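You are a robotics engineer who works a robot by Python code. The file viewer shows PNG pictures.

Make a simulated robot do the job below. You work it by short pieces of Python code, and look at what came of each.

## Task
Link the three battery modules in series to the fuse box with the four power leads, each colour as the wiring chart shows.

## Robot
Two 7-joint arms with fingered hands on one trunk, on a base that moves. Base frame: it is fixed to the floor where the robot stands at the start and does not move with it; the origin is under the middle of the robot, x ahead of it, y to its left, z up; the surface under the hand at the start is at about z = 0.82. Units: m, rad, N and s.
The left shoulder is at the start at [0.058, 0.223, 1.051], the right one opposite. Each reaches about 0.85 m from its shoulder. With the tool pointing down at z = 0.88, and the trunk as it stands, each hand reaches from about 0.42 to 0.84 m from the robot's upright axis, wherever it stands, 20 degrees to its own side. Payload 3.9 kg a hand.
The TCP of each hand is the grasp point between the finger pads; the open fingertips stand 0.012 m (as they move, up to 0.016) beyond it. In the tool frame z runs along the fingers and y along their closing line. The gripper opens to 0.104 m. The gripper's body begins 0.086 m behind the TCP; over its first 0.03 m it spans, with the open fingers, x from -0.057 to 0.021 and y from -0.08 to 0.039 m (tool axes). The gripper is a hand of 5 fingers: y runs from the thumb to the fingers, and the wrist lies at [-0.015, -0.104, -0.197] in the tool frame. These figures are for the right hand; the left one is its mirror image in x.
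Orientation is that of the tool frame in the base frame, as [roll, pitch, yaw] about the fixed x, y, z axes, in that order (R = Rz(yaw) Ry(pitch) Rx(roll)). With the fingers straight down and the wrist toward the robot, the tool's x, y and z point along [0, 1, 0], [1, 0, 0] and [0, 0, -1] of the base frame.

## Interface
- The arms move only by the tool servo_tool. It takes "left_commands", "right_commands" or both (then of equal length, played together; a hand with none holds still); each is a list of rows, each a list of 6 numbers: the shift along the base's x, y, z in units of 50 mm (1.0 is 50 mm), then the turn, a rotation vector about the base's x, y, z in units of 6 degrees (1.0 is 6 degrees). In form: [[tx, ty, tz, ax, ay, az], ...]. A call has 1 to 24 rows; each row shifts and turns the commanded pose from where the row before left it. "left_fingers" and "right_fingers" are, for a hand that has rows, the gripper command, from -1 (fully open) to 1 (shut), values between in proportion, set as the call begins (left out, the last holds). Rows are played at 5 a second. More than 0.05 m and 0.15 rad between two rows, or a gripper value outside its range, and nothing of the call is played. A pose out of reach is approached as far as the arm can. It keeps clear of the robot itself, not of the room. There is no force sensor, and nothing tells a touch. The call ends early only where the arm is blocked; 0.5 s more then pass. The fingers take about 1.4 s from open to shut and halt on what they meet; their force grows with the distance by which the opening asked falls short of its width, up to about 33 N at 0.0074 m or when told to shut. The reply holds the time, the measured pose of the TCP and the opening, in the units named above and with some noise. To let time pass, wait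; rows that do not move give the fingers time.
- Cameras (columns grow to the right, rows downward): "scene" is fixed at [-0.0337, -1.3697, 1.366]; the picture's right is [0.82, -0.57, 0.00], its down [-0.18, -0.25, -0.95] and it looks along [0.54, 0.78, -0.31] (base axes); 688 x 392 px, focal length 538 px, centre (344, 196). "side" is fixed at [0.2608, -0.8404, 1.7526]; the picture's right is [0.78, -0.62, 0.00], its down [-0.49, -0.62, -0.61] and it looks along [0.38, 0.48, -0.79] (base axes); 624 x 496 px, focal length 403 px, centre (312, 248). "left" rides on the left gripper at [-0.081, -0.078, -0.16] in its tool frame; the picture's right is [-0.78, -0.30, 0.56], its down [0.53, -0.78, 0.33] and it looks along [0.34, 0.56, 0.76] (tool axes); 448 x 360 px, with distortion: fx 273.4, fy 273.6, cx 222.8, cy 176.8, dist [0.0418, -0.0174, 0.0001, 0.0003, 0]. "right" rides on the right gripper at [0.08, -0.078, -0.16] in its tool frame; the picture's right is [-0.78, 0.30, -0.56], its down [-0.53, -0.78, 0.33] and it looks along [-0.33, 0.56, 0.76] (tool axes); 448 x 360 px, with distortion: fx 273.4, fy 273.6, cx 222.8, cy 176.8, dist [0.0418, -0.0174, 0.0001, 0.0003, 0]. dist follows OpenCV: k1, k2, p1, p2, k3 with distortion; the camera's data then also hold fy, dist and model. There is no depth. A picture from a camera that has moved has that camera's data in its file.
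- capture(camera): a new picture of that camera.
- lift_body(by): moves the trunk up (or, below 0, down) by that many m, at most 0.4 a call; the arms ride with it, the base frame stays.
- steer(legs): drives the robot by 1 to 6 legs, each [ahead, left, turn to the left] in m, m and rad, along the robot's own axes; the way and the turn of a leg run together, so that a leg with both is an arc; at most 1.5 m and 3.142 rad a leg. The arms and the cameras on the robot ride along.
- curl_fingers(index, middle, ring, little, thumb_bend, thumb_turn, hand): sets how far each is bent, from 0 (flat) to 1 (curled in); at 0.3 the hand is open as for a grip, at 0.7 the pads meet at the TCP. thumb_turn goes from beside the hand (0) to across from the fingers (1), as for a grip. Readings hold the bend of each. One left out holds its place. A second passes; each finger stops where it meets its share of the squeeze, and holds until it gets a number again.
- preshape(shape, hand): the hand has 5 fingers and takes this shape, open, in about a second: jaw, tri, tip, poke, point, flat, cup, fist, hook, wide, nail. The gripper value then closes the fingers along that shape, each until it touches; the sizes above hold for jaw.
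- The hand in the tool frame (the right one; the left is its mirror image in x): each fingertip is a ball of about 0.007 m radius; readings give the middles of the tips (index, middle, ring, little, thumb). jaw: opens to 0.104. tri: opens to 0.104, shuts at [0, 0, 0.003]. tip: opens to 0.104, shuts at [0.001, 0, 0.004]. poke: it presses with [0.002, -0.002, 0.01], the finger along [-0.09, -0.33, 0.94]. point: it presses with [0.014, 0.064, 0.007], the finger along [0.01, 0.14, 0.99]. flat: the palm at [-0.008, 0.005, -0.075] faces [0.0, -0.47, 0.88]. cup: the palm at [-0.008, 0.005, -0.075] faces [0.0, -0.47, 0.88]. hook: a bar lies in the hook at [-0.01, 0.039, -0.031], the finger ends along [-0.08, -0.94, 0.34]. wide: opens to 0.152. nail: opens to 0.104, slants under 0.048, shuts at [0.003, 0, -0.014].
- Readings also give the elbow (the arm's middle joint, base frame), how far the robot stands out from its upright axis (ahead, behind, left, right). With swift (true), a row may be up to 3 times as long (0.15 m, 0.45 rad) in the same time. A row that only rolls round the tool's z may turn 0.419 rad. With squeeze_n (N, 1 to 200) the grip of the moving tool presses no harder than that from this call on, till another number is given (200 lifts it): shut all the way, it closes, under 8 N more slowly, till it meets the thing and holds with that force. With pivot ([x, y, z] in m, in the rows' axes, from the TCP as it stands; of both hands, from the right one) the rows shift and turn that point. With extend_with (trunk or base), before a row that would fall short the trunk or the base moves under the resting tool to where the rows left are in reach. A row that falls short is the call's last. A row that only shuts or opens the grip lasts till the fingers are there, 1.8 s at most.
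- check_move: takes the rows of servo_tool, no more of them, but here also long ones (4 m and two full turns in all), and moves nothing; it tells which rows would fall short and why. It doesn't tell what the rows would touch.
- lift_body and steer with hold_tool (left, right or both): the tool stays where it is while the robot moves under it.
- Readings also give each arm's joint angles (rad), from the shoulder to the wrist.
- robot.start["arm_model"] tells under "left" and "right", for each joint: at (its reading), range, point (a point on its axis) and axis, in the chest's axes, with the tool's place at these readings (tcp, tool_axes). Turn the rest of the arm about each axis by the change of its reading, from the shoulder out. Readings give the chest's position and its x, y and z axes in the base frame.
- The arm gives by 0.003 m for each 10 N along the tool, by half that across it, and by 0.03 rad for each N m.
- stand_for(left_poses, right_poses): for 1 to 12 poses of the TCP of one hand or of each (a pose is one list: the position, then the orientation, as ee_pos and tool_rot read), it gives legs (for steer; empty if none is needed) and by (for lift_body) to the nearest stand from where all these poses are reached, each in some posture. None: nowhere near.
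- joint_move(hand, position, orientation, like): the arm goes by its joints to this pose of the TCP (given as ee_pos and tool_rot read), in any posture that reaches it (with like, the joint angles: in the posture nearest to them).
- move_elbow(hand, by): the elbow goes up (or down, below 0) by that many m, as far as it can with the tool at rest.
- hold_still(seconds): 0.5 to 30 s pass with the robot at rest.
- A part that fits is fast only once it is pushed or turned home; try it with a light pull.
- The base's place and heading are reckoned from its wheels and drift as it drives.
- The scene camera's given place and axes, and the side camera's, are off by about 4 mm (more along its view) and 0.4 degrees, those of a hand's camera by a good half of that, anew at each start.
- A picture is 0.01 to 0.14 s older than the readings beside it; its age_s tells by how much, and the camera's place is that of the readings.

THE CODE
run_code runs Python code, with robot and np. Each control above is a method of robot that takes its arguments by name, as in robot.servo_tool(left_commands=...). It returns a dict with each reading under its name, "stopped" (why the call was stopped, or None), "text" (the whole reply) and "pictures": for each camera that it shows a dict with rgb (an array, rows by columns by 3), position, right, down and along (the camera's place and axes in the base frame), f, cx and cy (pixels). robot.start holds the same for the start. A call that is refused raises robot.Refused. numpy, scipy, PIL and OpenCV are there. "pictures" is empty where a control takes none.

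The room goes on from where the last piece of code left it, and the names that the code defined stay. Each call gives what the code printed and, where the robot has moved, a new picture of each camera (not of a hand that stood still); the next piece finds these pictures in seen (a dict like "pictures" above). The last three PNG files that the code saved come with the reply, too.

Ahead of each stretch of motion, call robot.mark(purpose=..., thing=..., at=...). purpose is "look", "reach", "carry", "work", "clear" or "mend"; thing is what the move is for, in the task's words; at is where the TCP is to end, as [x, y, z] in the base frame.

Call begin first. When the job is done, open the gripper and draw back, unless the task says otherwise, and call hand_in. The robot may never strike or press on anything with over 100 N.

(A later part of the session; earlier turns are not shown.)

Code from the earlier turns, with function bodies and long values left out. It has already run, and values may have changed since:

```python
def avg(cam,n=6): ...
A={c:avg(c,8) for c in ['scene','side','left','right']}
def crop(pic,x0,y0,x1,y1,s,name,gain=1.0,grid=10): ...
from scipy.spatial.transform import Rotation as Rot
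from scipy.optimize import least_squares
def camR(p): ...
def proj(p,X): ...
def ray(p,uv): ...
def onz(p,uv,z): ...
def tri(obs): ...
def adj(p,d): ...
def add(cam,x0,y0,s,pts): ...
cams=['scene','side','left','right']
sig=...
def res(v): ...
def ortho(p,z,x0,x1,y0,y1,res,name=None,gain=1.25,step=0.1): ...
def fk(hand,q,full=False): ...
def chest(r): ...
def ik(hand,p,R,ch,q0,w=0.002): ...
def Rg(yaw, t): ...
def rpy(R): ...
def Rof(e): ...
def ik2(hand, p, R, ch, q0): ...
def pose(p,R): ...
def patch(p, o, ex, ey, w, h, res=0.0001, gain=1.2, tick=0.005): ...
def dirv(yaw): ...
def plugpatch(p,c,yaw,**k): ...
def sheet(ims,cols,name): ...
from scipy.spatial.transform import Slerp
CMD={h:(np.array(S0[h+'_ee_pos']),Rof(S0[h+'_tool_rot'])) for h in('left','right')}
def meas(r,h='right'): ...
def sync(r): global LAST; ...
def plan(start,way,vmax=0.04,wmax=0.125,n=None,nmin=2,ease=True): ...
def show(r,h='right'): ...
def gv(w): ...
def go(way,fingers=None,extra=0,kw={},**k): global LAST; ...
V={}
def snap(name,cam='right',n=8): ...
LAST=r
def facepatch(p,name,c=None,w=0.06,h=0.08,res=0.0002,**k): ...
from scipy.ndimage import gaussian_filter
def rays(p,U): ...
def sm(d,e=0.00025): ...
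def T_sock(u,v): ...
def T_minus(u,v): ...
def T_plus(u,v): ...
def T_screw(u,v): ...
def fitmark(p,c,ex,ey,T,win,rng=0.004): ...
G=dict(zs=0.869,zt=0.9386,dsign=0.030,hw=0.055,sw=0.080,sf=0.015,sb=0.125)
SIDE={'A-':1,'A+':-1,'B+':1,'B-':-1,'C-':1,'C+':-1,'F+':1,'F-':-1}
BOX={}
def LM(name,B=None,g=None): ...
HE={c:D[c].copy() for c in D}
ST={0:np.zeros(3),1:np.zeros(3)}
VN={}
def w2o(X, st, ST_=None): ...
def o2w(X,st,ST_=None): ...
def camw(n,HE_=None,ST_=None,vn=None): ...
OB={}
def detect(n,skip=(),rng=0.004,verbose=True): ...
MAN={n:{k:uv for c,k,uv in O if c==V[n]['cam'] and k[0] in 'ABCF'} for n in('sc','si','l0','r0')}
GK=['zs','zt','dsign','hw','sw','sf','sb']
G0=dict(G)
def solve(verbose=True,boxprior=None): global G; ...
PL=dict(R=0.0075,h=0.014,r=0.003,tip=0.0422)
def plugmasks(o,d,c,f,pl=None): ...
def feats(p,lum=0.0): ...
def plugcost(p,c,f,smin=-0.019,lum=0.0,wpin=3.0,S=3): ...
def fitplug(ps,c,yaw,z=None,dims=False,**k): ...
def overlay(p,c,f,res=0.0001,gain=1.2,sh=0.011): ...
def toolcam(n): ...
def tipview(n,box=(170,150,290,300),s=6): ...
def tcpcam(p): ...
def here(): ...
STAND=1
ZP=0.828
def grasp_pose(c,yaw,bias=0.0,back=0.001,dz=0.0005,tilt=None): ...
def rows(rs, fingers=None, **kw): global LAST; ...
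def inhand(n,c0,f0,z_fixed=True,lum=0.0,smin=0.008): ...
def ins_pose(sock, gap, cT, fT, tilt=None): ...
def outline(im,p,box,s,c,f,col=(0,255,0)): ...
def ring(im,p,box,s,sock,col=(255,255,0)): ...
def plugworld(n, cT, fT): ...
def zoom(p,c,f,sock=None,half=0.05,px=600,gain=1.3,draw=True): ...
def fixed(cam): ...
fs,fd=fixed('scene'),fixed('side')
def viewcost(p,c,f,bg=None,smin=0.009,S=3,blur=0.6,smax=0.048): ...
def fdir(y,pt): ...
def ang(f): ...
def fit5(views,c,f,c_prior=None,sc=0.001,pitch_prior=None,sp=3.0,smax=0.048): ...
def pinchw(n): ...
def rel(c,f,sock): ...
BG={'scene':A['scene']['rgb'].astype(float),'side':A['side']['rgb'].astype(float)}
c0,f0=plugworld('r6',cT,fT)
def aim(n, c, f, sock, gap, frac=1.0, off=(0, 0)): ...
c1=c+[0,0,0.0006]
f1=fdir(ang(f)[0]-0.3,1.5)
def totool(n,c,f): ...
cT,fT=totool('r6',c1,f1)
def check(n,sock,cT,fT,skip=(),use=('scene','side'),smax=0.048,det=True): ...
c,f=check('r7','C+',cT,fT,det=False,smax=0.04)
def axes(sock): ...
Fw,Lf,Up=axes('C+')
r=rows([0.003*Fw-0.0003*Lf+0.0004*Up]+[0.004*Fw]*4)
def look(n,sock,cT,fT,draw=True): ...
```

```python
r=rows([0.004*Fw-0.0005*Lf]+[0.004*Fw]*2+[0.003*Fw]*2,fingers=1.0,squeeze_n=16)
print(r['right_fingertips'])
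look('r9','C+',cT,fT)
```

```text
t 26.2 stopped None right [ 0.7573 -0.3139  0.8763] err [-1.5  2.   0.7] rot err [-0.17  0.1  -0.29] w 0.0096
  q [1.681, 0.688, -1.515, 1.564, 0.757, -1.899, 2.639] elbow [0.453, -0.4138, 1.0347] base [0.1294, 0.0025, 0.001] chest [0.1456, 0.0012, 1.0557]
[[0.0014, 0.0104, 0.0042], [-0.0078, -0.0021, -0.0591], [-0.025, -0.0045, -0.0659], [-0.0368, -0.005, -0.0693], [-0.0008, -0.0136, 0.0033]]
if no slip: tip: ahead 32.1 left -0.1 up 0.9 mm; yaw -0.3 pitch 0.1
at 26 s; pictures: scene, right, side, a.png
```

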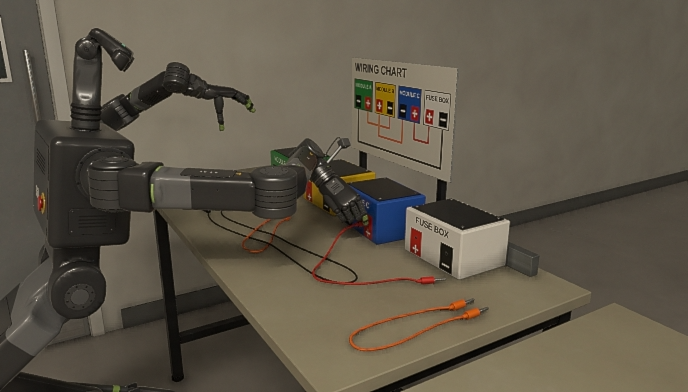

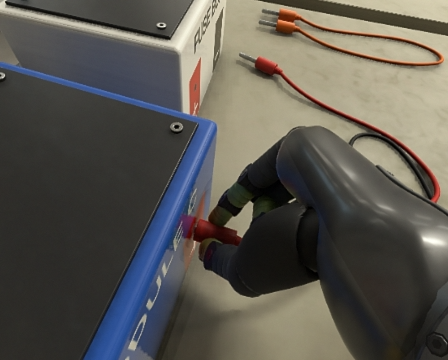

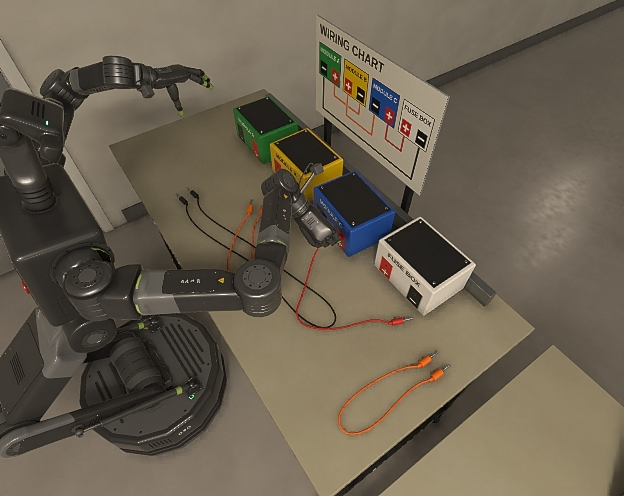

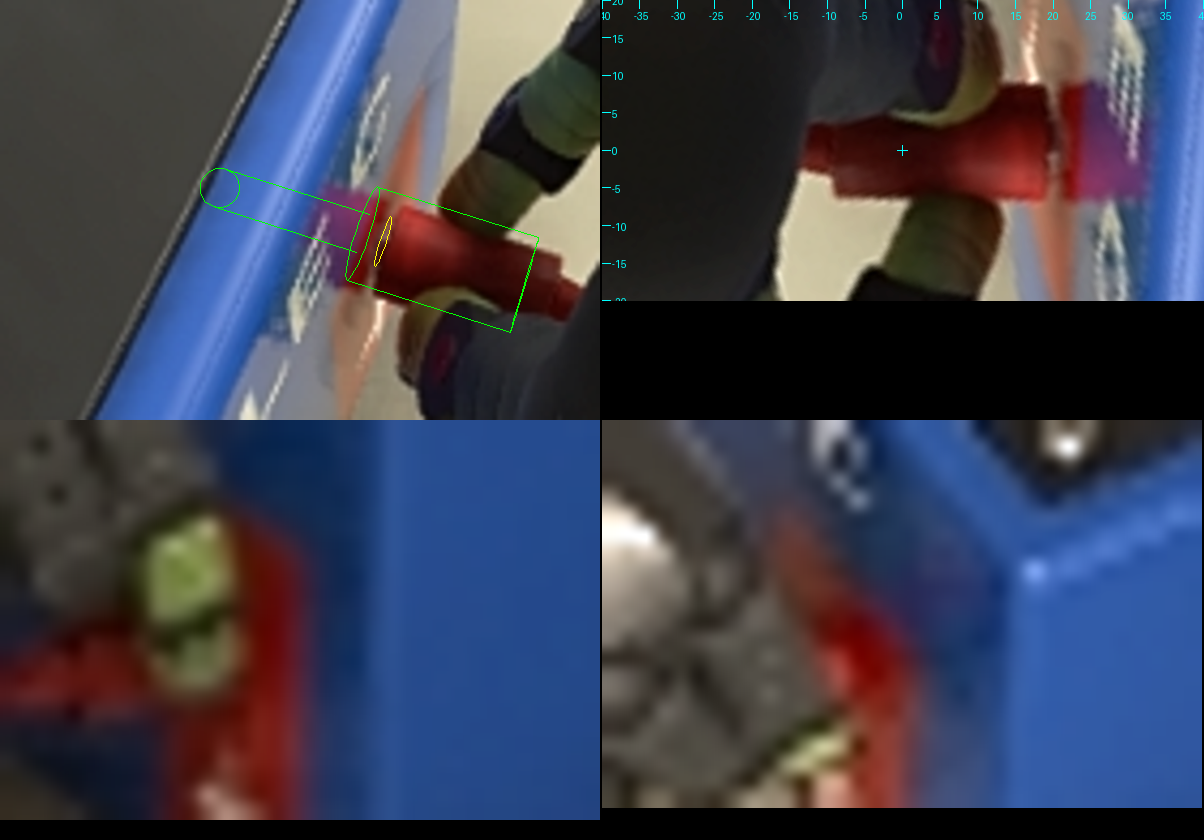

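```python
def gapview(n,sock,gain=1.5):
    q=camw(n); s=LM(sock); F=dirv(BOX[sock[0]][2]); e=np.cross(F,s-q['position']); e/=np.linalg.norm(e)
    return patch(q,s-0.015*F,F,e,0.06,0.026,res=0.00006,gain=gain)
r=rows([[0,0,0],0.001*Fw-0.0003*Lf-0.0004*Up,0.0012*Fw],fingers=1.0,squeeze_n=26)
print(r['right_fingertips'])
p=snap('r10'); p['stand']=STAND
sheet([gapview(n,'C+') for n in('r9','r10')],1,'a.png')
```

```text
t 27.0 stopped None right [ 0.7577 -0.3135  0.8767] err [-3.3  3.   1.5] rot err [-0.17  0.1  -0.23] w 0.0081
  q [1.681, 0.686, -1.515, 1.559, 0.756, -1.895, 2.634] elbow [0.4515, -0.4119, 1.0345] base [0.1294, 0.0026, 0.001] chest [0.1458, 0.0011, 1.0553]
[[0.0014, 0.0104, 0.0042], [-0.0078, -0.0021, -0.0591], [-0.025, -0.0045, -0.0659], [-0.0368, -0.005, -0.0693], [-0.0003, -0.0124, 0.0034]]
at 27 s; pictures: scene, side, a.png
```

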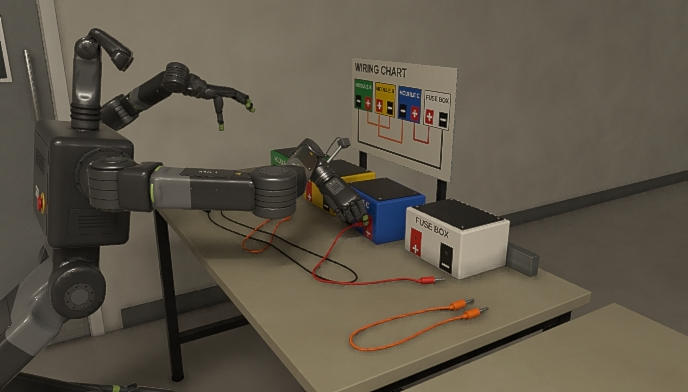

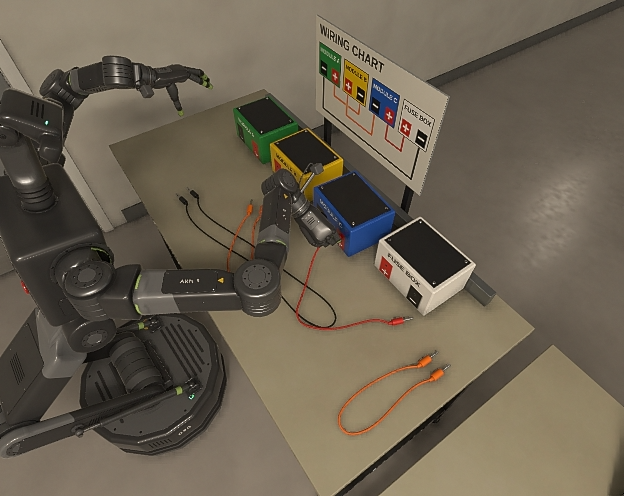

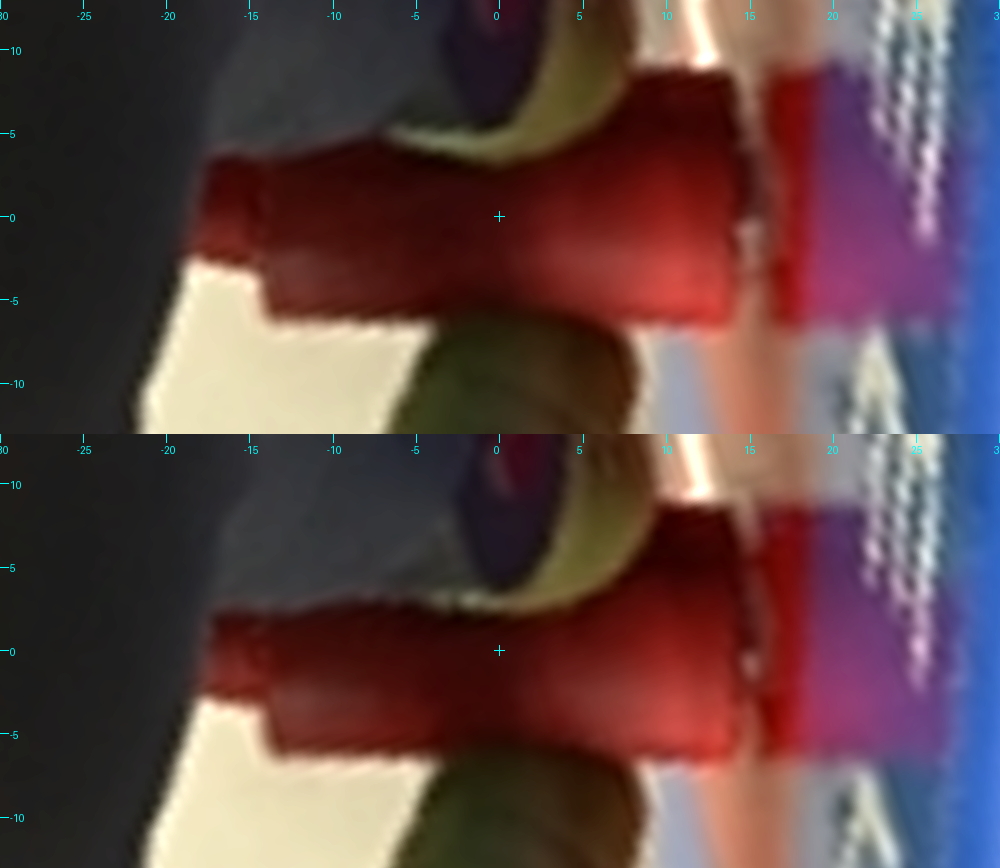

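```python
r=rows([-0.002*Fw,-0.002*Fw,-0.002*Fw,-0.002*Fw],fingers=1.0,squeeze_n=4)
print(r['right_fingertips'])
p=snap('r11'); p['stand']=STAND
sheet([gapview(n,'C+') for n in('r10','r11')],1,'a.png')
```

```text
t 28.3 stopped None right [ 0.7564 -0.3159  0.8774] err [ 3.3 -0.5  2.2] rot err [-0.26 -0.52 -0.23] w 0.0095
  q [1.679, 0.698, -1.51, 1.588, 0.75, -1.906, 2.649] elbow [0.4513, -0.4152, 1.0317] base [0.1296, 0.0025, 0.001] chest [0.1485, 0.0, 1.0552]
[[0.0015, 0.011, 0.0048], [-0.0074, -0.0012, -0.0583], [-0.0247, -0.0047, -0.0648], [-0.0372, -0.0059, -0.0703], [0.004, -0.012, 0.0027]]
at 28 s; pictures: scene, side, a.png
```

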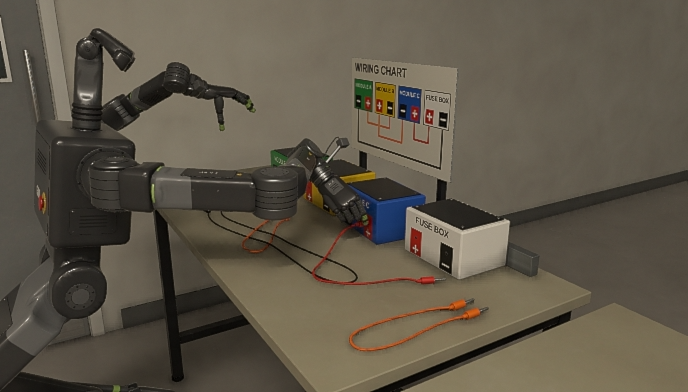

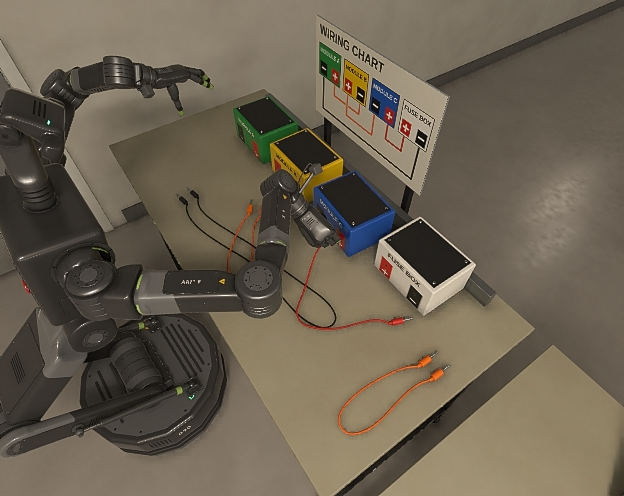

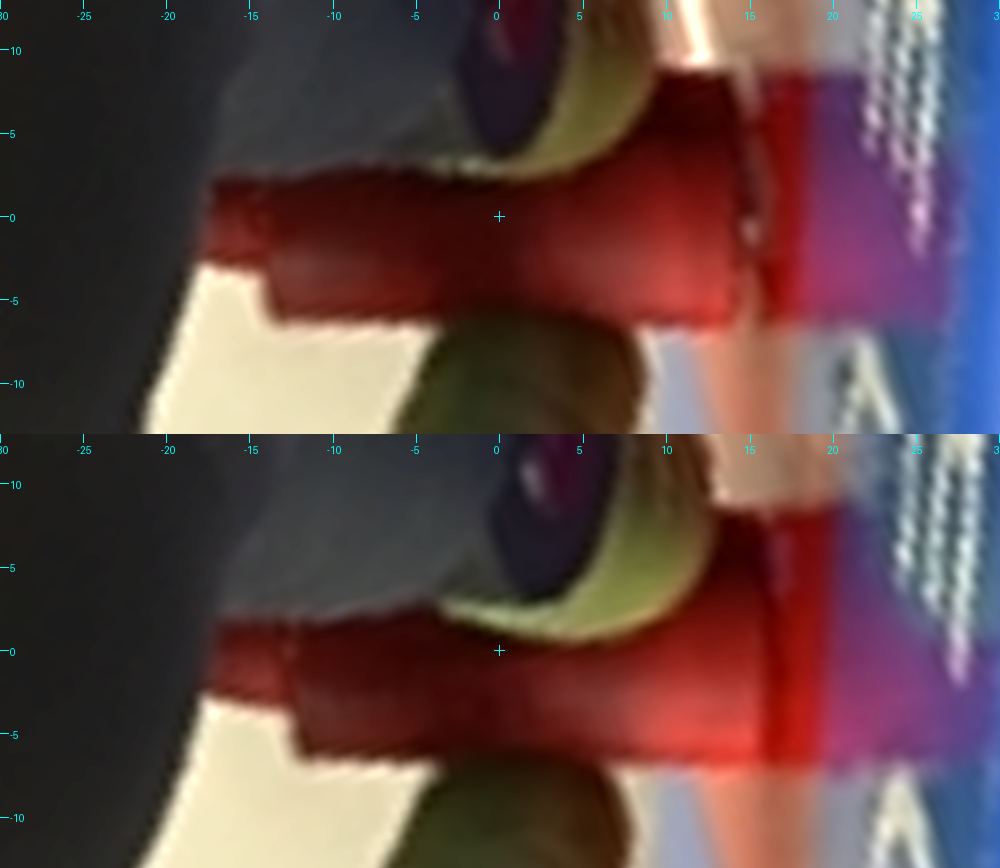

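```python
for n in('r7','r8','r9','r10','r11'):
    VN[n]=np.zeros(6); p=camw(n); out=[]
    for k in('CFR','CBR','FFL','FFR'):
        r_=fitmark(p,LM(k),dirv(BOX[k[0]][2]),dirv(BOX[k[0]][2]+90),T_screw,(0.0065,0.0065))
        if r_: out.append('%s %.2f (%.1f %.1f)'%(k,r_[1],*(r_[2]*1e3)))
    print(n,tcpcam(V[n])[0],V[n]['read']['right_ee_pos'],out)
```

```text
r7 [ 0.7203 -0.3085  0.8752] [0.7209, -0.3092, 0.8743] ['CFR 0.86 (0.6 -0.4)', 'FFL 0.74 (0.7 -1.7)']
r8 [ 0.7389 -0.3109  0.8753] [0.7397, -0.3123, 0.8759] ['CFR 0.79 (-0.5 1.8)', 'FFL 0.75 (-0.4 2.0)']
r9 [ 0.7561 -0.314   0.8758] [0.7573, -0.3139, 0.8763] ['CFR 0.78 (-0.0 1.0)', 'FFL 0.80 (-0.3 1.1)']
r10 [ 0.7565 -0.3137  0.8762] [0.7577, -0.3135, 0.8767] ['CFR 0.77 (-0.4 0.9)', 'FFL 0.79 (-0.5 1.0)']
r11 [ 0.7552 -0.314   0.8771] [0.7564, -0.3159, 0.8774] ['CFR 0.79 (0.5 0.6)', 'FFL 0.79 (0.5 0.4)']
at 28 s; pictures: none, as the robot has not moved
```

```python
import inspect
VSIG=np.array([.0007]*3+[.0015]*3)
def solve(verbose=True):
    global G
    vs=[n for n in V if OB.get(n) or MAN.get(n)]; sts=[s for s in ST if s!=0]; bk=list(BOX); ng=24+3*len(sts)+12+7
    obs={}
    for n in vs:
        o=dict(MAN.get(n,{})); o.update(OB.get(n,{})); obs[n]=(list(o),np.array(list(o.values())),np.array([(0.13 if k[:2] in SIDE else 0.25) if k in OB.get(n,{}) else 0.45 for k in o]))
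    def unpack(v):
        i=0; he={}
        for c in cams: he[c]=v[i:i+6]; i+=6
        st={0:np.zeros(3)}
        for s in sts: st[s]=v[i:i+3]; i+=3
        B={}
        for b in bk: B[b]=v[i:i+3]*[1,1,100]; i+=3
        g=dict(zip(GK,v[i:i+7])); i+=7
        return he,st,B,g,{n:v[i+6*j:i+6*j+6] for j,n in enumerate(vs)}
    def f(v,rep=False):
        he,st,B,g,vn=unpack(v); r=[]; L={}
        for n in vs:
            p=camw(n,he,st,vn[n]); ks,uv,sg=obs[n]
            for k in ks:
                if k not in L: L[k]=LM(k,B,g)
            e=proj(p,np.array([L[k] for k in ks]))-uv
            if rep: print(n,'vn',(vn[n]*1000).round(1),' '.join('%s(%.1f,%.1f)'%(k,*x) for k,x in zip(ks,e) if np.abs(x).max()>0.5),'rms %.2f'%np.sqrt((e**2).mean()))
            r+=list((e/sg[:,None]).ravel()); r+=list(vn[n]/VSIG)
        for c in cams: r+=list(he[c]/np.array(sig[c]))
        for s in sts: r+=list(st[s]/np.array([.015,.015,.015]))
        for k in GK: r.append((g[k]-G0[k])/0.01)
        return np.array(r)
    v0=np.concatenate([HE[c] for c in cams]+[ST[s] for s in sts]+[BOX[b]/[1,1,100] for b in bk]+[[G[k] for k in GK]]+[VN.get(n,np.zeros(6)) for n in vs])
    sp=np.zeros((len(f(v0)),len(v0)),bool); sp[:,:ng]=True; i=0
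    for j,n in enumerate(vs):
        k=2*len(obs[n][0])+6; sp[i:i+k,ng+6*j:ng+6*j+6]=True; i+=k
    from scipy.optimize._numdiff import approx_derivative, group_columns
    from scipy.sparse import csr_matrix
    sp=csr_matrix(sp); gr=group_columns(sp)
    s=least_squares(f,v0,jac=lambda v:approx_derivative(f,v,method='2-point',abs_step=1e-6,sparsity=(sp,gr)).toarray(),x_scale=0.001,loss='soft_l1',f_scale=2,max_nfev=12)
    he,st,B,g,vn=unpack(s.x); HE.update(he); ST.update(st); BOX.update(B); G=g; VN.update(vn)
    if verbose:
        f(s.x,True); print({k:(v*1000).round(1) for k,v in HE.items()}); print({k:(v*1000).round(1) for k,v in ST.items()}); print(BOX); print({k:round(float(v),4) for k,v in G.items()})
for n in('r4','r5'): detect(n)
for n in('r7','r8','r9','r11'): detect(n,skip=('C+','C-','F-'))
solve()
fs,fd=fixed('scene'),fixed('side')
c0=onz(camw('r11'),(266,65),ZP); print(c0)
crb,yrb=fitplug([camw('r11'),fs,fd],c0,-25,smin=-0.016); print(crb,yrb)
crb,yrb=fitplug([camw('r11'),fs,fd],crb,yrb,z=ZP,smin=-0.016); print(crb,yrb)
sheet([overlay(q,crb,yrb) for q in(camw('r11'),fs,fd)],1,'a.png')
```

```text
r4 F-(0.81 -0.4 1.2) F-s(0.98 -0.5 1.5)
r5 F+s(0.95 -0.2 -1.0) F-(0.86 -0.1 -0.5) F-s(0.97 -0.1 -0.3) FFR(0.82 0.2 0.3)
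r7 F+(0.93 0.8 -0.1) CFR(0.86 0.6 -0.4) FFL(0.74 0.7 -1.7)
r8 F+(0.87 -0.4 -1.5) CFR(0.79 -0.5 1.8) FFL(0.75 -0.4 2.0)
r9 F+(0.86 -0.4 -0.6) CFR(0.78 -0.0 1.0) FFL(0.80 -0.3 1.1)
r11 F+(0.89 -2.5 1.3) CFR(0.79 0.5 0.6) FFL(0.79 0.5 0.4)
r1 vn [ 0.4 -0.3  0.1  0.3 -0.   0.1] FBR(-0.6,0.1) rms 0.15
l1 vn [-0.   0.3  0.3 -0.4  0.3 -1.1]  rms 0.13
r2 vn [-0.1  0.3 -0.4 -0.7  0.   0.1]  rms 0.07
l2 vn [-0.2  0.2 -0.2 -0.3 -0.1  0.2]  rms 0.12
sc vn [ 0.  -0.   0.   0.2 -0.1 -0.1] CBR(0.6,-0.3) AFR(0.7,0.3) rms 0.23
si vn [-0.  -0.1  0.  -0.1 -0.1  0. ] CFR(-0.1,-0.9) FBR(-0.2,-0.7) F-(0.3,0.7) rms 0.29
l0 vn [ 0.2 -0.2 -0.2  0.5 -0.4  0.9] AFR(-0.9,-0.6) rms 0.25
r0 vn [ 0.  -0.2 -0.5  0.9 -0.6  0.2] FBL(-0.2,-1.0) FBR(-0.5,-1.0) FFR(-0.3,-0.8) rms 0.34
r3 vn [ 0.3  0.5  0.2 -0.3  0.6 -0.3]  rms 0.05
r4 vn [ 0.3  0.7  0.2 -0.5  0.6 -0.4]  rms 0.06
r5 vn [-0.1 -0.2 -0.1 -0.6 -0.4  2. ]  rms 0.12
r6 vn [-0.8 -0.  -0.   0.3  0.3 -0.5]  rms 0.10
r7 vn [-0.2  0.4  0.6 -0.3 -1.  -1. ]  rms 0.08
r8 vn [-0.  -1.   0.3  0.6 -0.4  0.3]  rms 0.09
r9 vn [ 0.  -0.4 -0.1  0.3 -0.2 -0.2]  rms 0.03
r11 vn [0.2 0.  0.  0.4 0.8 0.1]  rms 0.04
{'scene': array([ 1.2, -0.1,  0.7,  4.1, -1.9, -2.5]), 'side': array([-0.2, -4.3,  1.8, -1.1, -3.3,  0.6]), 'left': array([-0.2,  1.9, -1.8, -1.5, -0.7,  0.1]), 'right': array([ 0.9, -0.9,  2.8,  3.3, -1.3,  1.4])}
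{0: array([0., 0., 0.]), 1: array([-0.6,  0.4,  2.7])}
{'A': array([ 0.8078,  0.2243, -5.1339]), 'B': array([ 0.8019, -0.0177, -3.68  ]), 'C': array([ 0.78  , -0.2619, -7.8791]), 'F': array([ 0.8   , -0.5234, -3.6826])}
{'zs': 0.8692, 'zt': 0.9393, 'dsign': 0.0296, 'hw': 0.055, 'sw': 0.0801, 'sf': 0.0201, 'sb': 0.13}
[ 0.7282 -0.5947  0.828 ]
[ 0.7283 -0.5917  0.8269] -26.450493103523158
[ 0.7283 -0.5915  0.828 ] -27.29857081952565
at 28 s; pictures: a.png
```

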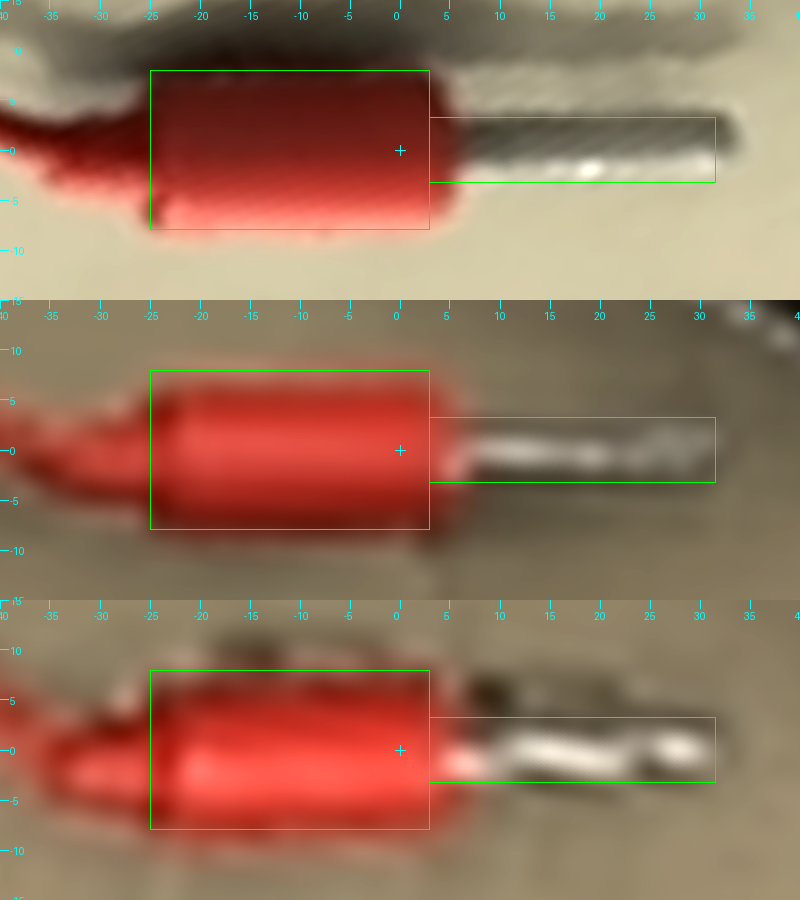

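```python
def midR(R1,R2,t=0.5): return Slerp([0,1],Rot.from_matrix([R1,R2]))(t).as_matrix()
def release(sock,thing,w=0.030):
    Fw,Lf,Up=axes(sock)
    robot.mark(purpose='clear',thing=thing,at=list(map(float,CMD['right'][0]-0.02*Fw+0.04*Up)))
    return rows([[0,0,0],[0,0,0],-0.004*Fw+0.006*Up,-0.008*Fw+0.016*Up],fingers=gv(w),squeeze_n=12)
release('C+','red plug in module C +')
gp,gR=grasp_pose(crb,yrb,back=0.003,dz=0.0003)
robot.mark(purpose='reach',thing='red lead, second plug',at=list(map(float,gp)))
p0,R0=CMD['right']
r=go([(p0+[-0.03,-0.03,0.035],midR(R0,gR,0.15)),(gp+[-0.01,0.03,0.075],midR(R0,gR,0.9)),(gp+[0,0,0.03],gR)],vmax=0.035)
def pre(n,c,yw,skip=(),**k):
    p=snap(n); p['stand']=STAND; VN[n]=np.zeros(6); detect(n,skip=skip)
    if OB[n]: solve(False)
    c2,y2=fitplug([camw(n)],c,yw,z=ZP,smin=-0.016,**k); print('plug',c2,y2,'shift',(c2-c)*1e3)
    sheet([overlay(camw(n),c2,y2,gain=1.4)],1,'a.png'); return c2,y2
crb,yrb=pre('r12',crb,yrb,skip=('C+',))
```

```text
t 30.4 stopped None right [ 0.7414 -0.3127  0.8956] err [ 0.2  1.1 -1.6] rot err [-0.19 -0.07 -0.12] w 0.0316
  q [1.7, 0.717, -1.484, 1.646, 0.775, -1.963, 2.644] elbow [0.4466, -0.4206, 1.0397] base [0.1294, 0.0025, 0.001] chest [0.1473, 0.0007, 1.0557]
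t 33.4 stopped None right [ 0.7245 -0.5875  0.8611] err [ 0.5  1.6 -0.6] rot err [ 0.06 -0.06  0.09] w 0.0316
  q [1.67, 1.044, -1.566, 1.288, 0.731, -1.606, 2.491] elbow [0.3678, -0.4947, 1.0386] base [0.1294, 0.0025, 0.001] chest [0.1467, -0.0003, 1.0578]
r12 F-(0.79 2.2 -4.6) F-s(0.92 1.9 -4.6)
plug [ 0.7274 -0.5925  0.828 ] -25.586311726109038 shift [-0.9289 -1.0592  0.    ]
at 33 s; pictures: scene, right, side, a.png
```

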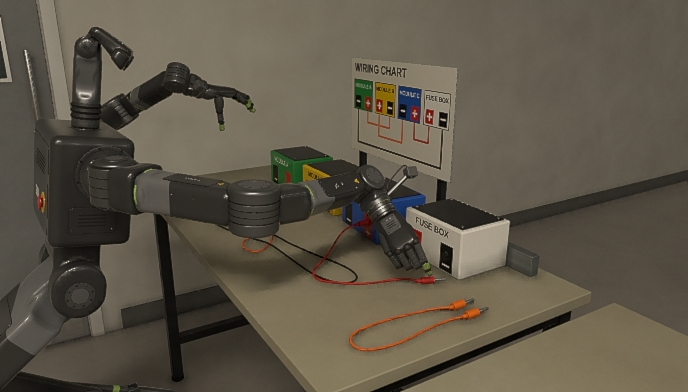

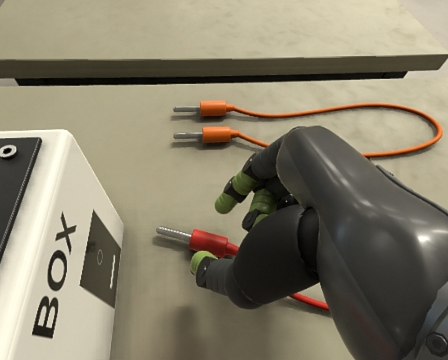

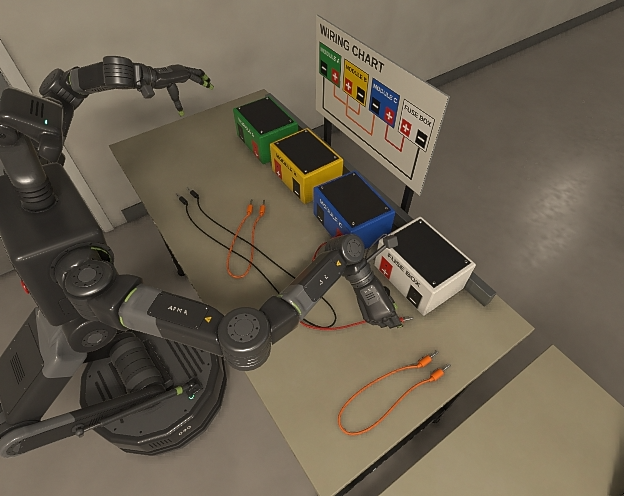

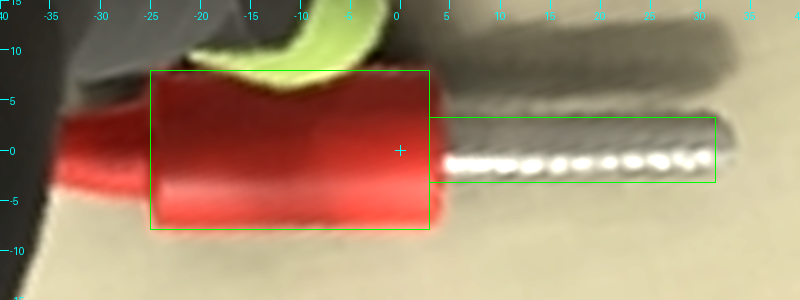

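```python
def tcpw(n):
    q=toolcam(n); p=camw(n); M=camR(p)@camR(q).T; return p['position']-M@q['position'],M
def RzS(): return Rot.from_rotvec([0,0,ST[STAND][2]]).as_matrix()
def aim(n,c,f,sock,gap,frac=1.0,off=(0,0)):
    yw=BOX[sock[0]][2]; F=dirv(yw); dR=Rot.from_rotvec(np.cross(f,F)*frac).as_matrix()
    tip=c+PL['tip']*f; want=LM(sock)-gap*F+off[0]*dirv(yw+90)+[0,0,off[1]]
    tw,_=tcpw(n); new=want+dR@(tw-tip); Rz=RzS()
    return CMD['right'][0]+Rz@(new-tw),Rz@dR@Rz.T@CMD['right'][1]
def pick(n,c,yw,bias=0.0,w=None,name=None,back=0.003):
    gp,gR=grasp_pose(c,yw,bias=bias,back=back,dz=0.0)
    err=w2o(tcpw(n)[0],STAND)-CMD['right'][0]; err[2]=0; gp=gp-err*0.8
    r=go([(gp+[0,0,0.012],gR),(gp,gR)],vmax=0.014,fingers=None if w is None else gv(w))
    r=rows([[0,0,0]],fingers=1.0,squeeze_n=12); print(r['right_fingertips'])
    p=snap(name); p['stand']=STAND; VN[name]=VN[n]*0
    return p
pick('r12',crb,yrb,name='r13')
def held(n,c,yw,**k):
    c2,y2=fitplug([camw(n)],c,yw,z=ZP,smin=0.009,**k); cT,fT=totool(n,c2,dirv(y2)); print('held',c2,y2,cT,fT,'tcp',tcpw(n)[0]); return cT,fT
cT,fT=held('r13',crb,yrb)
def carry(sock,thing,via=None,gap=0.03,lift=0.03,vmax=0.03):
    pp,pR=ins_pose(sock,gap,cT,fT); p0,R0=CMD['right']
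    robot.mark(purpose='carry',thing=thing,at=list(map(float,pp+(gap+0.028)*axes(sock)[0])))
    way=[(p0+[0,0,0.022],R0)]+(via(p0,R0,pp,pR) if via else [((p0+pp)/2+[0,0,lift],midR(R0,pR))])+[(pp,pR)]
    r=go(way,vmax=vmax); print(r['right_fingertips']); return r
if abs(LAST['right_gripper_width']-0.011)<0.005 and abs(cT[1])<0.003:
    carry('F+','red lead, second plug to fuse box +')
    c,f=check('r14','F+',cT,fT,skip=('C+',))
```

```text
t 34.6 stopped None right [ 0.7244 -0.5894  0.8334] err [0.8 1.9 2. ] rot err [ 0.08 -0.01 -0.18] w 0.0317
  q [1.609, 1.047, -1.566, 1.279, 0.717, -1.543, 2.515] elbow [0.3647, -0.4956, 1.0299] base [0.1294, 0.0025, 0.001] chest [0.1462, 0.0001, 1.0579]
t 35.4 stopped None right [ 0.7248 -0.5897  0.832 ] err [1.2 1.6 0.6] rot err [ 0.18 -0.25 -0.29] w 0.0154
  q [1.609, 1.047, -1.566, 1.281, 0.717, -1.543, 2.515] elbow [0.3662, -0.4944, 1.0319] base [0.1294, 0.0026, 0.001] chest [0.1462, 0.0002, 1.0579]
[[-0.0001, 0.0152, 0.0045], [-0.0091, -0.0037, -0.0472], [-0.0248, -0.0071, -0.0558], [-0.0358, -0.0073, -0.0621], [0.0004, -0.0168, 0.0028]]
held [ 0.7299 -0.5916  0.828 ] -27.941020883484498 [ 0.0023 -0.001   0.0072] [0.8471 0.0369 0.5301] tcp [ 0.7242 -0.59    0.8329]
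t 38.2 stopped None right [ 0.7244 -0.4625  0.8733] err [-0.8  1.4 -1.2] rot err [-0.17  0.01 -0.15] w 0.0
  q [1.724, 1.121, -1.592, 1.716, 0.73, -1.555, 2.409] elbow [0.3446, -0.5112, 1.0446] base [0.1294, 0.0025, 0.001] chest [0.1486, 0.0001, 1.0543]
[[0.0062, 0.0044, 0.0043], [-0.0092, -0.0019, -0.0589], [-0.0251, -0.0058, -0.0655], [-0.038, -0.0066, -0.0701], [-0.0004, -0.0046, 0.0028]]
r14 F+(0.96 0.5 -2.1) F+s(0.93 0.2 -2.1) F-(0.74 1.3 -1.8) F-s(0.95 0.9 -1.5)
carried over: tip: ahead -30.8 left 0.4 up -1.5 mm; yaw -0.2 pitch -0.2
fit: tip: ahead -37.2 left -1.3 up 0.8 mm; yaw -0.2 pitch 0.5
at 38 s; pictures: scene, right, side, a.png
```

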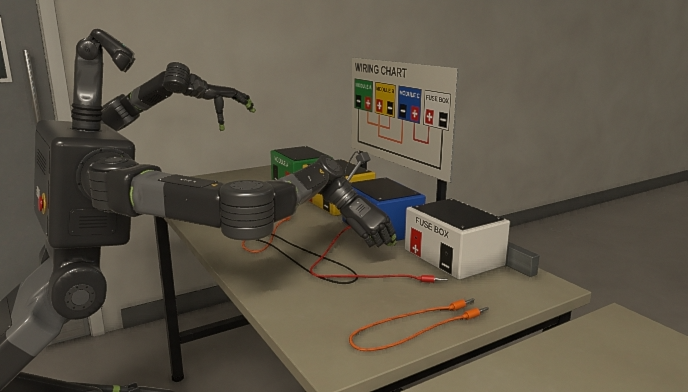

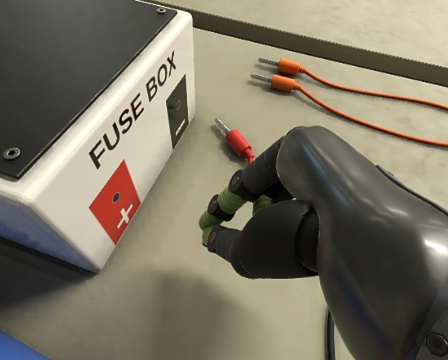

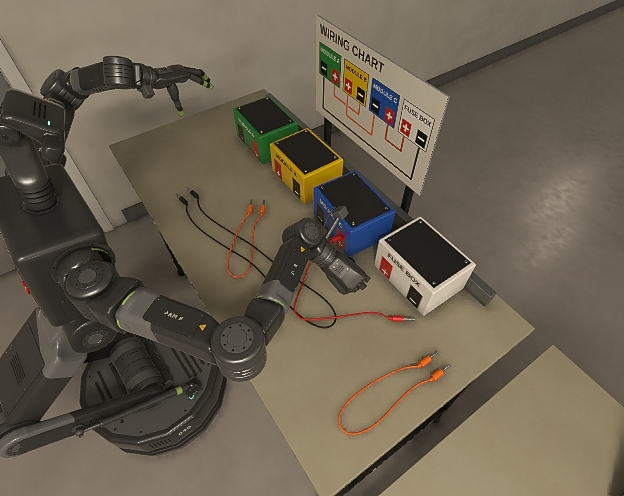

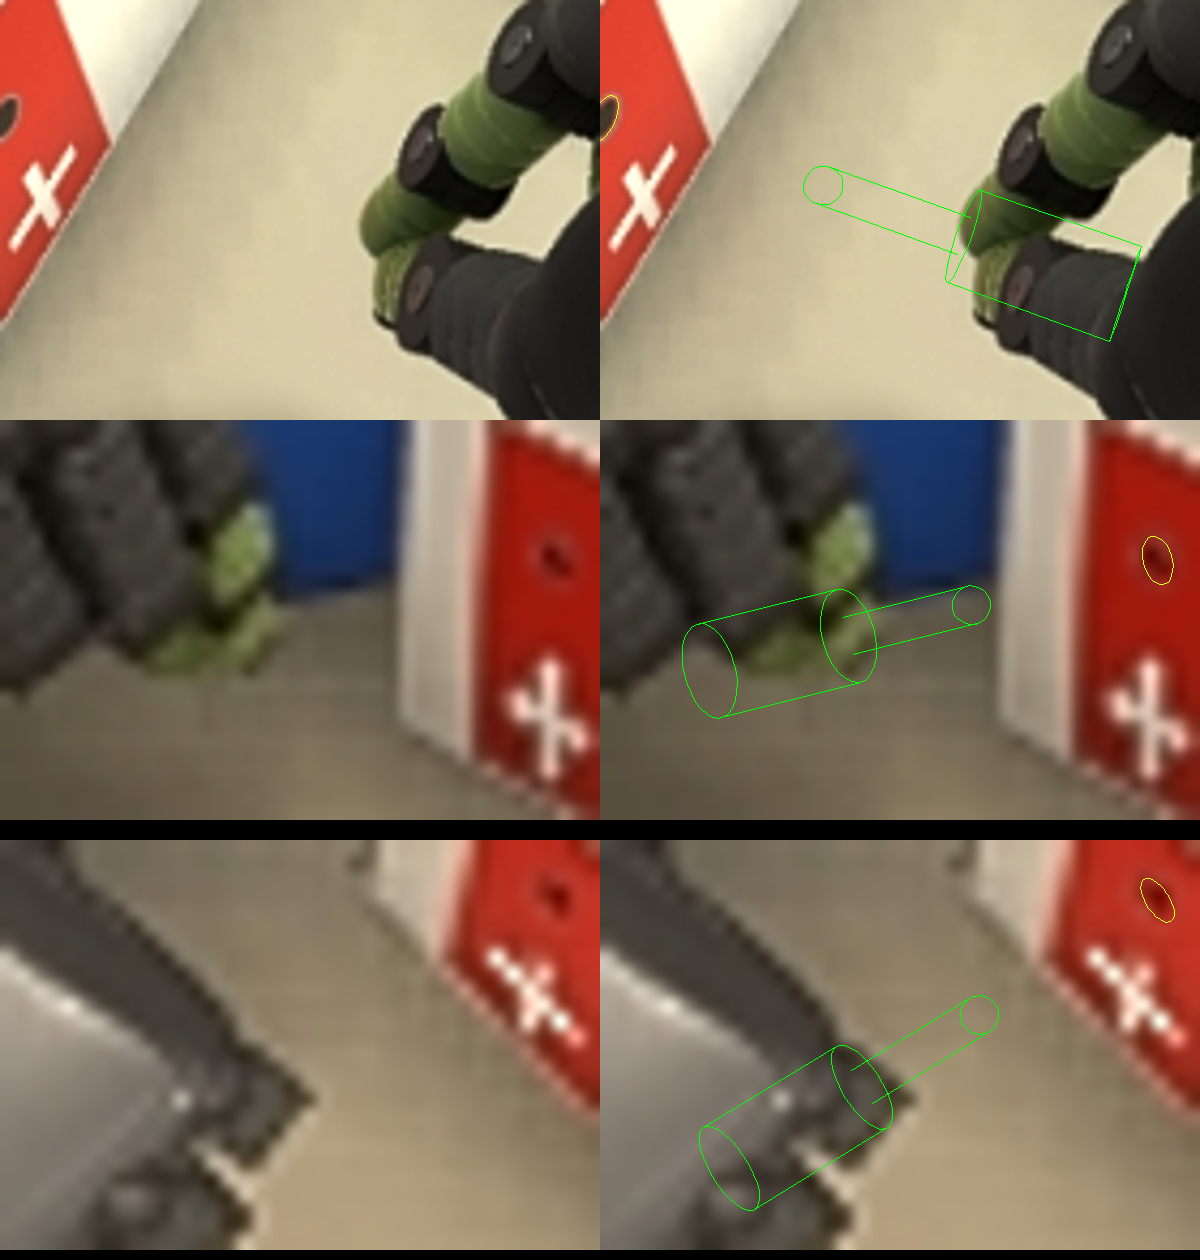

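```python
fs,fd=fixed('scene'),fixed('side')
c0=onz(camw('r14'),(238,142),ZP)
crb,yrb=fitplug([camw('r14'),fs,fd],c0,-35,z=ZP,smin=-0.016); print(crb,yrb)
gp,gR=grasp_pose(crb,yrb,back=0.003,dz=0.0)
robot.mark(purpose='mend',thing='red lead, second plug',at=list(map(float,gp)))
p0,R0=CMD['right']
r=go([(gp+[-0.003,0.035,0.045],midR(R0,gR,0.75)),(gp+[0,0,0.026],gR)],vmax=0.03,fingers=gv(0.028))
crb,yrb=pre('r15',crb,yrb,skip=('C+',))
```

```text
[ 0.7342 -0.5867  0.828 ] -42.154778631464765
t 40.3 stopped None right [ 0.7286 -0.5826  0.8564] err [-1.8  0.2 -1. ] rot err [-0.15 -0.05  0.07] w 0.029
  q [1.665, 0.88, -1.552, 1.063, 0.75, -1.752, 2.627] elbow [0.4087, -0.4617, 1.0332] base [0.1294, 0.0025, 0.001] chest [0.1477, -0.0002, 1.0578]
r15 F-(0.69 -0.3 1.8) F-s(0.84 -0.8 3.9)
plug [ 0.734  -0.5876  0.828 ] -40.6151994110686 shift [-0.2204 -0.9044  0.    ]
at 40 s; pictures: scene, right, side, a.png
```

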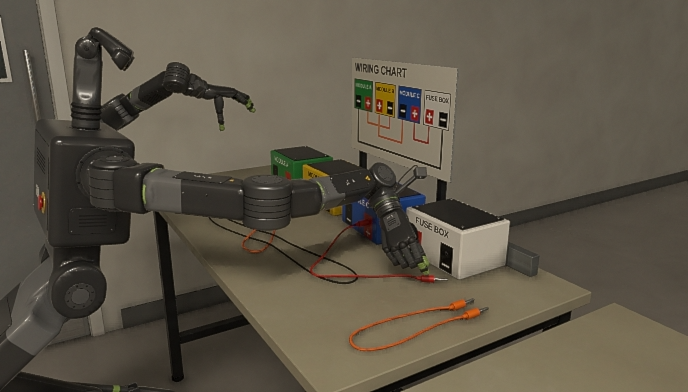

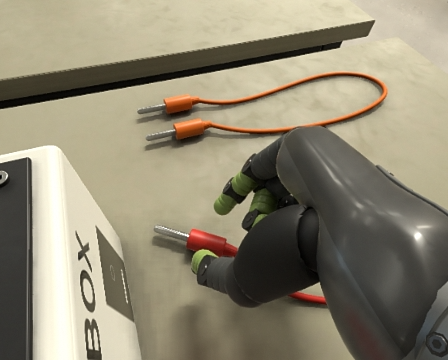

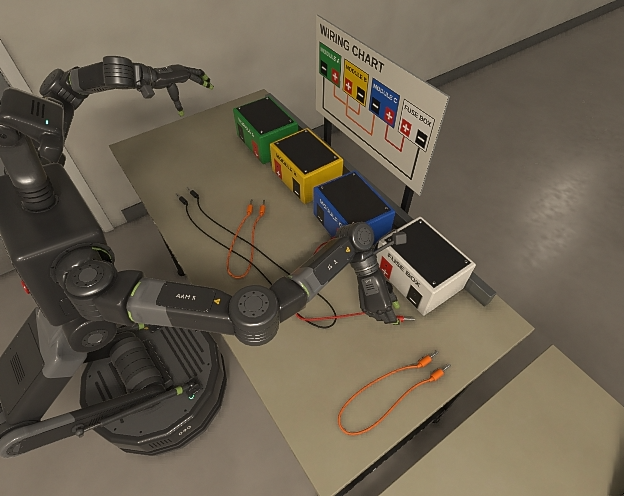

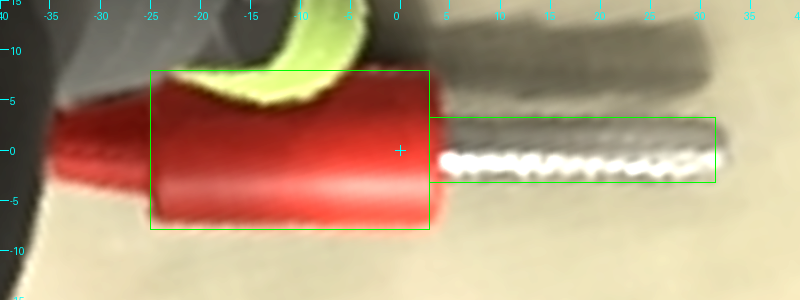

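```python
def pick(n,c,yw,bias=0.0,w=None,name=None,back=0.003,dz=-0.003):
    gp,gR=grasp_pose(c,yw,bias=bias,back=back,dz=dz)
    err=w2o(tcpw(n)[0],STAND)-CMD['right'][0]; err[2]=0; gp=gp-err*0.6
    r=go([(gp+[0,0,0.012],gR),(gp,gR)],vmax=0.012,fingers=None if w is None else gv(w))
    print(r['right_fingertips'][0],r['right_fingertips'][4])
    r=rows([[0,0,0]]*6,fingers=1.0,squeeze_n=13); print(r['right_fingertips'])
    p=snap(name); p['stand']=STAND; VN[name]=VN[n]*0
    return p
pick('r15',crb,yrb,name='r16')
cT,fT=held('r16',crb,yrb)
sheet([overlay(toolcam('r16'),cT,fT,gain=1.4)],1,'a.png')
```

```text
t 41.8 stopped None right [ 0.7302 -0.5826  0.832 ] err [-0.8  1.6  3.6] rot err [ 0.   -0.27  0.13] w 0.0295
  q [1.637, 0.883, -1.59, 1.061, 0.766, -1.686, 2.651] elbow [0.4088, -0.4623, 1.0269] base [0.1294, 0.0026, 0.001] chest [0.1471, 0.0014, 1.0566]
[-0.0003, 0.0215, 0.004] [0.0006, -0.0225, 0.0021]
t 43.6 stopped None right [ 0.7312 -0.5825  0.8316] err [0.2 1.7 3.2] rot err [-0.3  -0.16 -0.  ] w 0.0069
  q [1.637, 0.881, -1.592, 1.058, 0.763, -1.686, 2.651] elbow [0.4089, -0.4632, 1.0267] base [0.1294, 0.0025, 0.001] chest [0.1473, 0.0011, 1.0565]
[[-0.0005, 0.0114, 0.0044], [-0.0079, -0.0037, -0.0518], [-0.0252, -0.0063, -0.0596], [-0.0362, -0.0077, -0.0655], [0.0022, -0.0135, 0.0034]]
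held [ 0.7365 -0.587   0.828 ] -42.410216576543554 [ 0.0024 -0.0014  0.0055] [0.844  0.0348 0.5352] tcp [ 0.7318 -0.5849  0.8313]
at 44 s; pictures: scene, right, side, a.png
```

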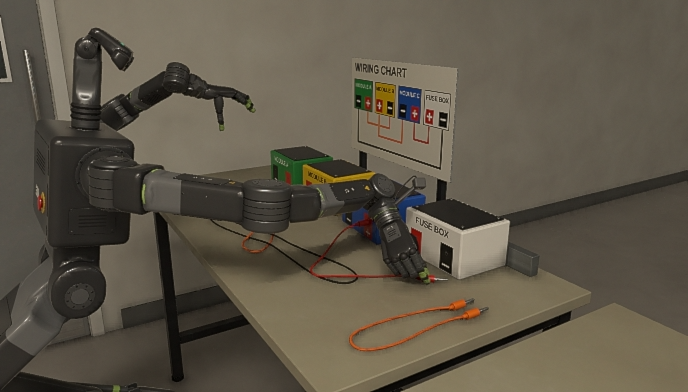

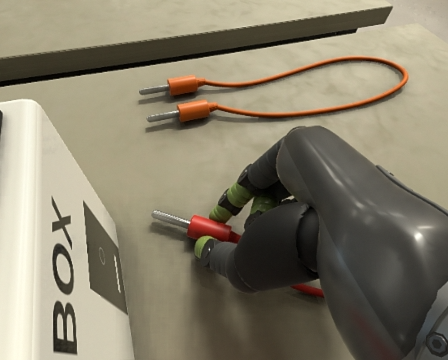

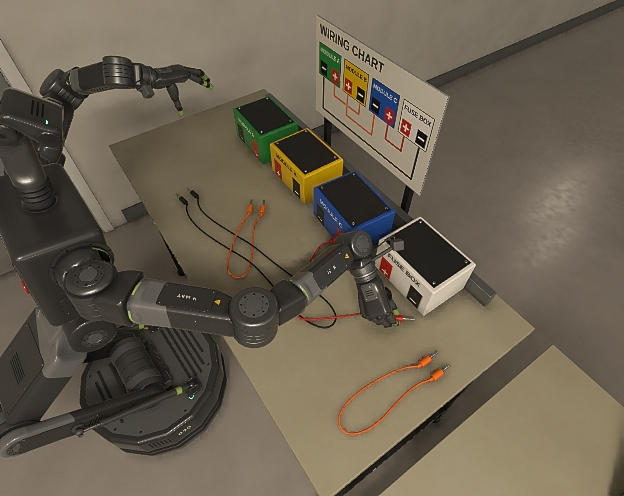

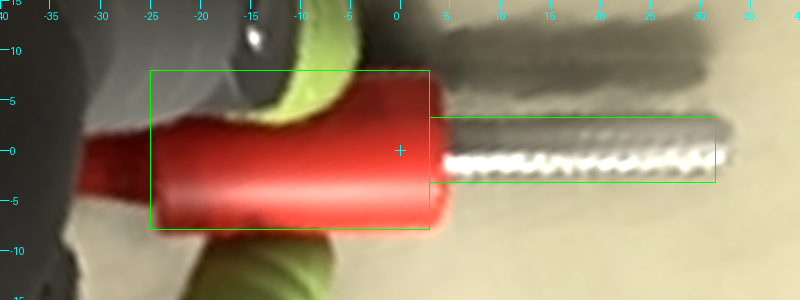

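```python
def tipsgap(r=None):
    t=np.array((r or LAST)['right_fingertips']); return np.linalg.norm(t[0]-t[4])
def carry(sock,thing,via=None,gap=0.03,lift=0.02,vmax=0.03):
    pp,pR=ins_pose(sock,gap,cT,fT)
    robot.mark(purpose='carry',thing=thing,at=list(map(float,pp+(gap+0.028)*axes(sock)[0])))
    r=rows([[0,0,0.005],[0,0,0.008],[0,0,0.012]]); print('tips',tipsgap())
    if tipsgap()<0.021: print('LOST'); return None
    p0,R0=CMD['right']
    way=(via(p0,R0,pp,pR) if via else [((p0+pp)/2+[0,0,lift],midR(R0,pR))])+[(pp,pR)]
    r=go(way,vmax=vmax); print(r['right_fingertips']); return r
OB['r14']=OB['r14']
if carry('F+','red lead, second plug to fuse box +',lift=0.012):
    c,f=check('r17','F+',cT,fT,skip=('C+',))
```

```text
t 44.6 stopped None right [ 0.7301 -0.5842  0.8536] err [-0.9  0.   0.2] rot err [-0.04  0.07  0.03] w 0.0066
  q [1.67, 0.89, -1.574, 1.072, 0.759, -1.723, 2.616] elbow [0.4089, -0.4623, 1.0355] base [0.1294, 0.0026, 0.001] chest [0.1474, 0.0006, 1.0561]
tips 0.02517359727968969
t 46.6 stopped None right [ 0.7261 -0.4642  0.8721] err [ 0.2  0.2 -0.9] rot err [0.1  0.35 0.09] w 0.0065
  q [1.681, 1.115, -1.559, 1.702, 0.714, -1.546, 2.405] elbow [0.3503, -0.5058, 1.0444] base [0.1294, 0.0025, 0.001] chest [0.1466, 0.0002, 1.0586]
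[[0.0009, 0.0122, 0.005], [-0.0075, -0.0017, -0.0589], [-0.0249, -0.0038, -0.0652], [-0.0372, -0.0045, -0.0713], [0.0018, -0.0132, 0.0038]]
r17 F+(0.92 1.4 -2.3) F+s(0.93 1.2 -2.3) F-(0.80 1.6 -1.8) F-s(0.95 1.3 -1.7)
carried over: tip: ahead -30.4 left 1.0 up -1.4 mm; yaw 0.0 pitch -0.4
fit: tip: ahead -29.8 left 1.8 up -2.1 mm; yaw 1.9 pitch -0.6
at 47 s; pictures: scene, right, side, a.png
```

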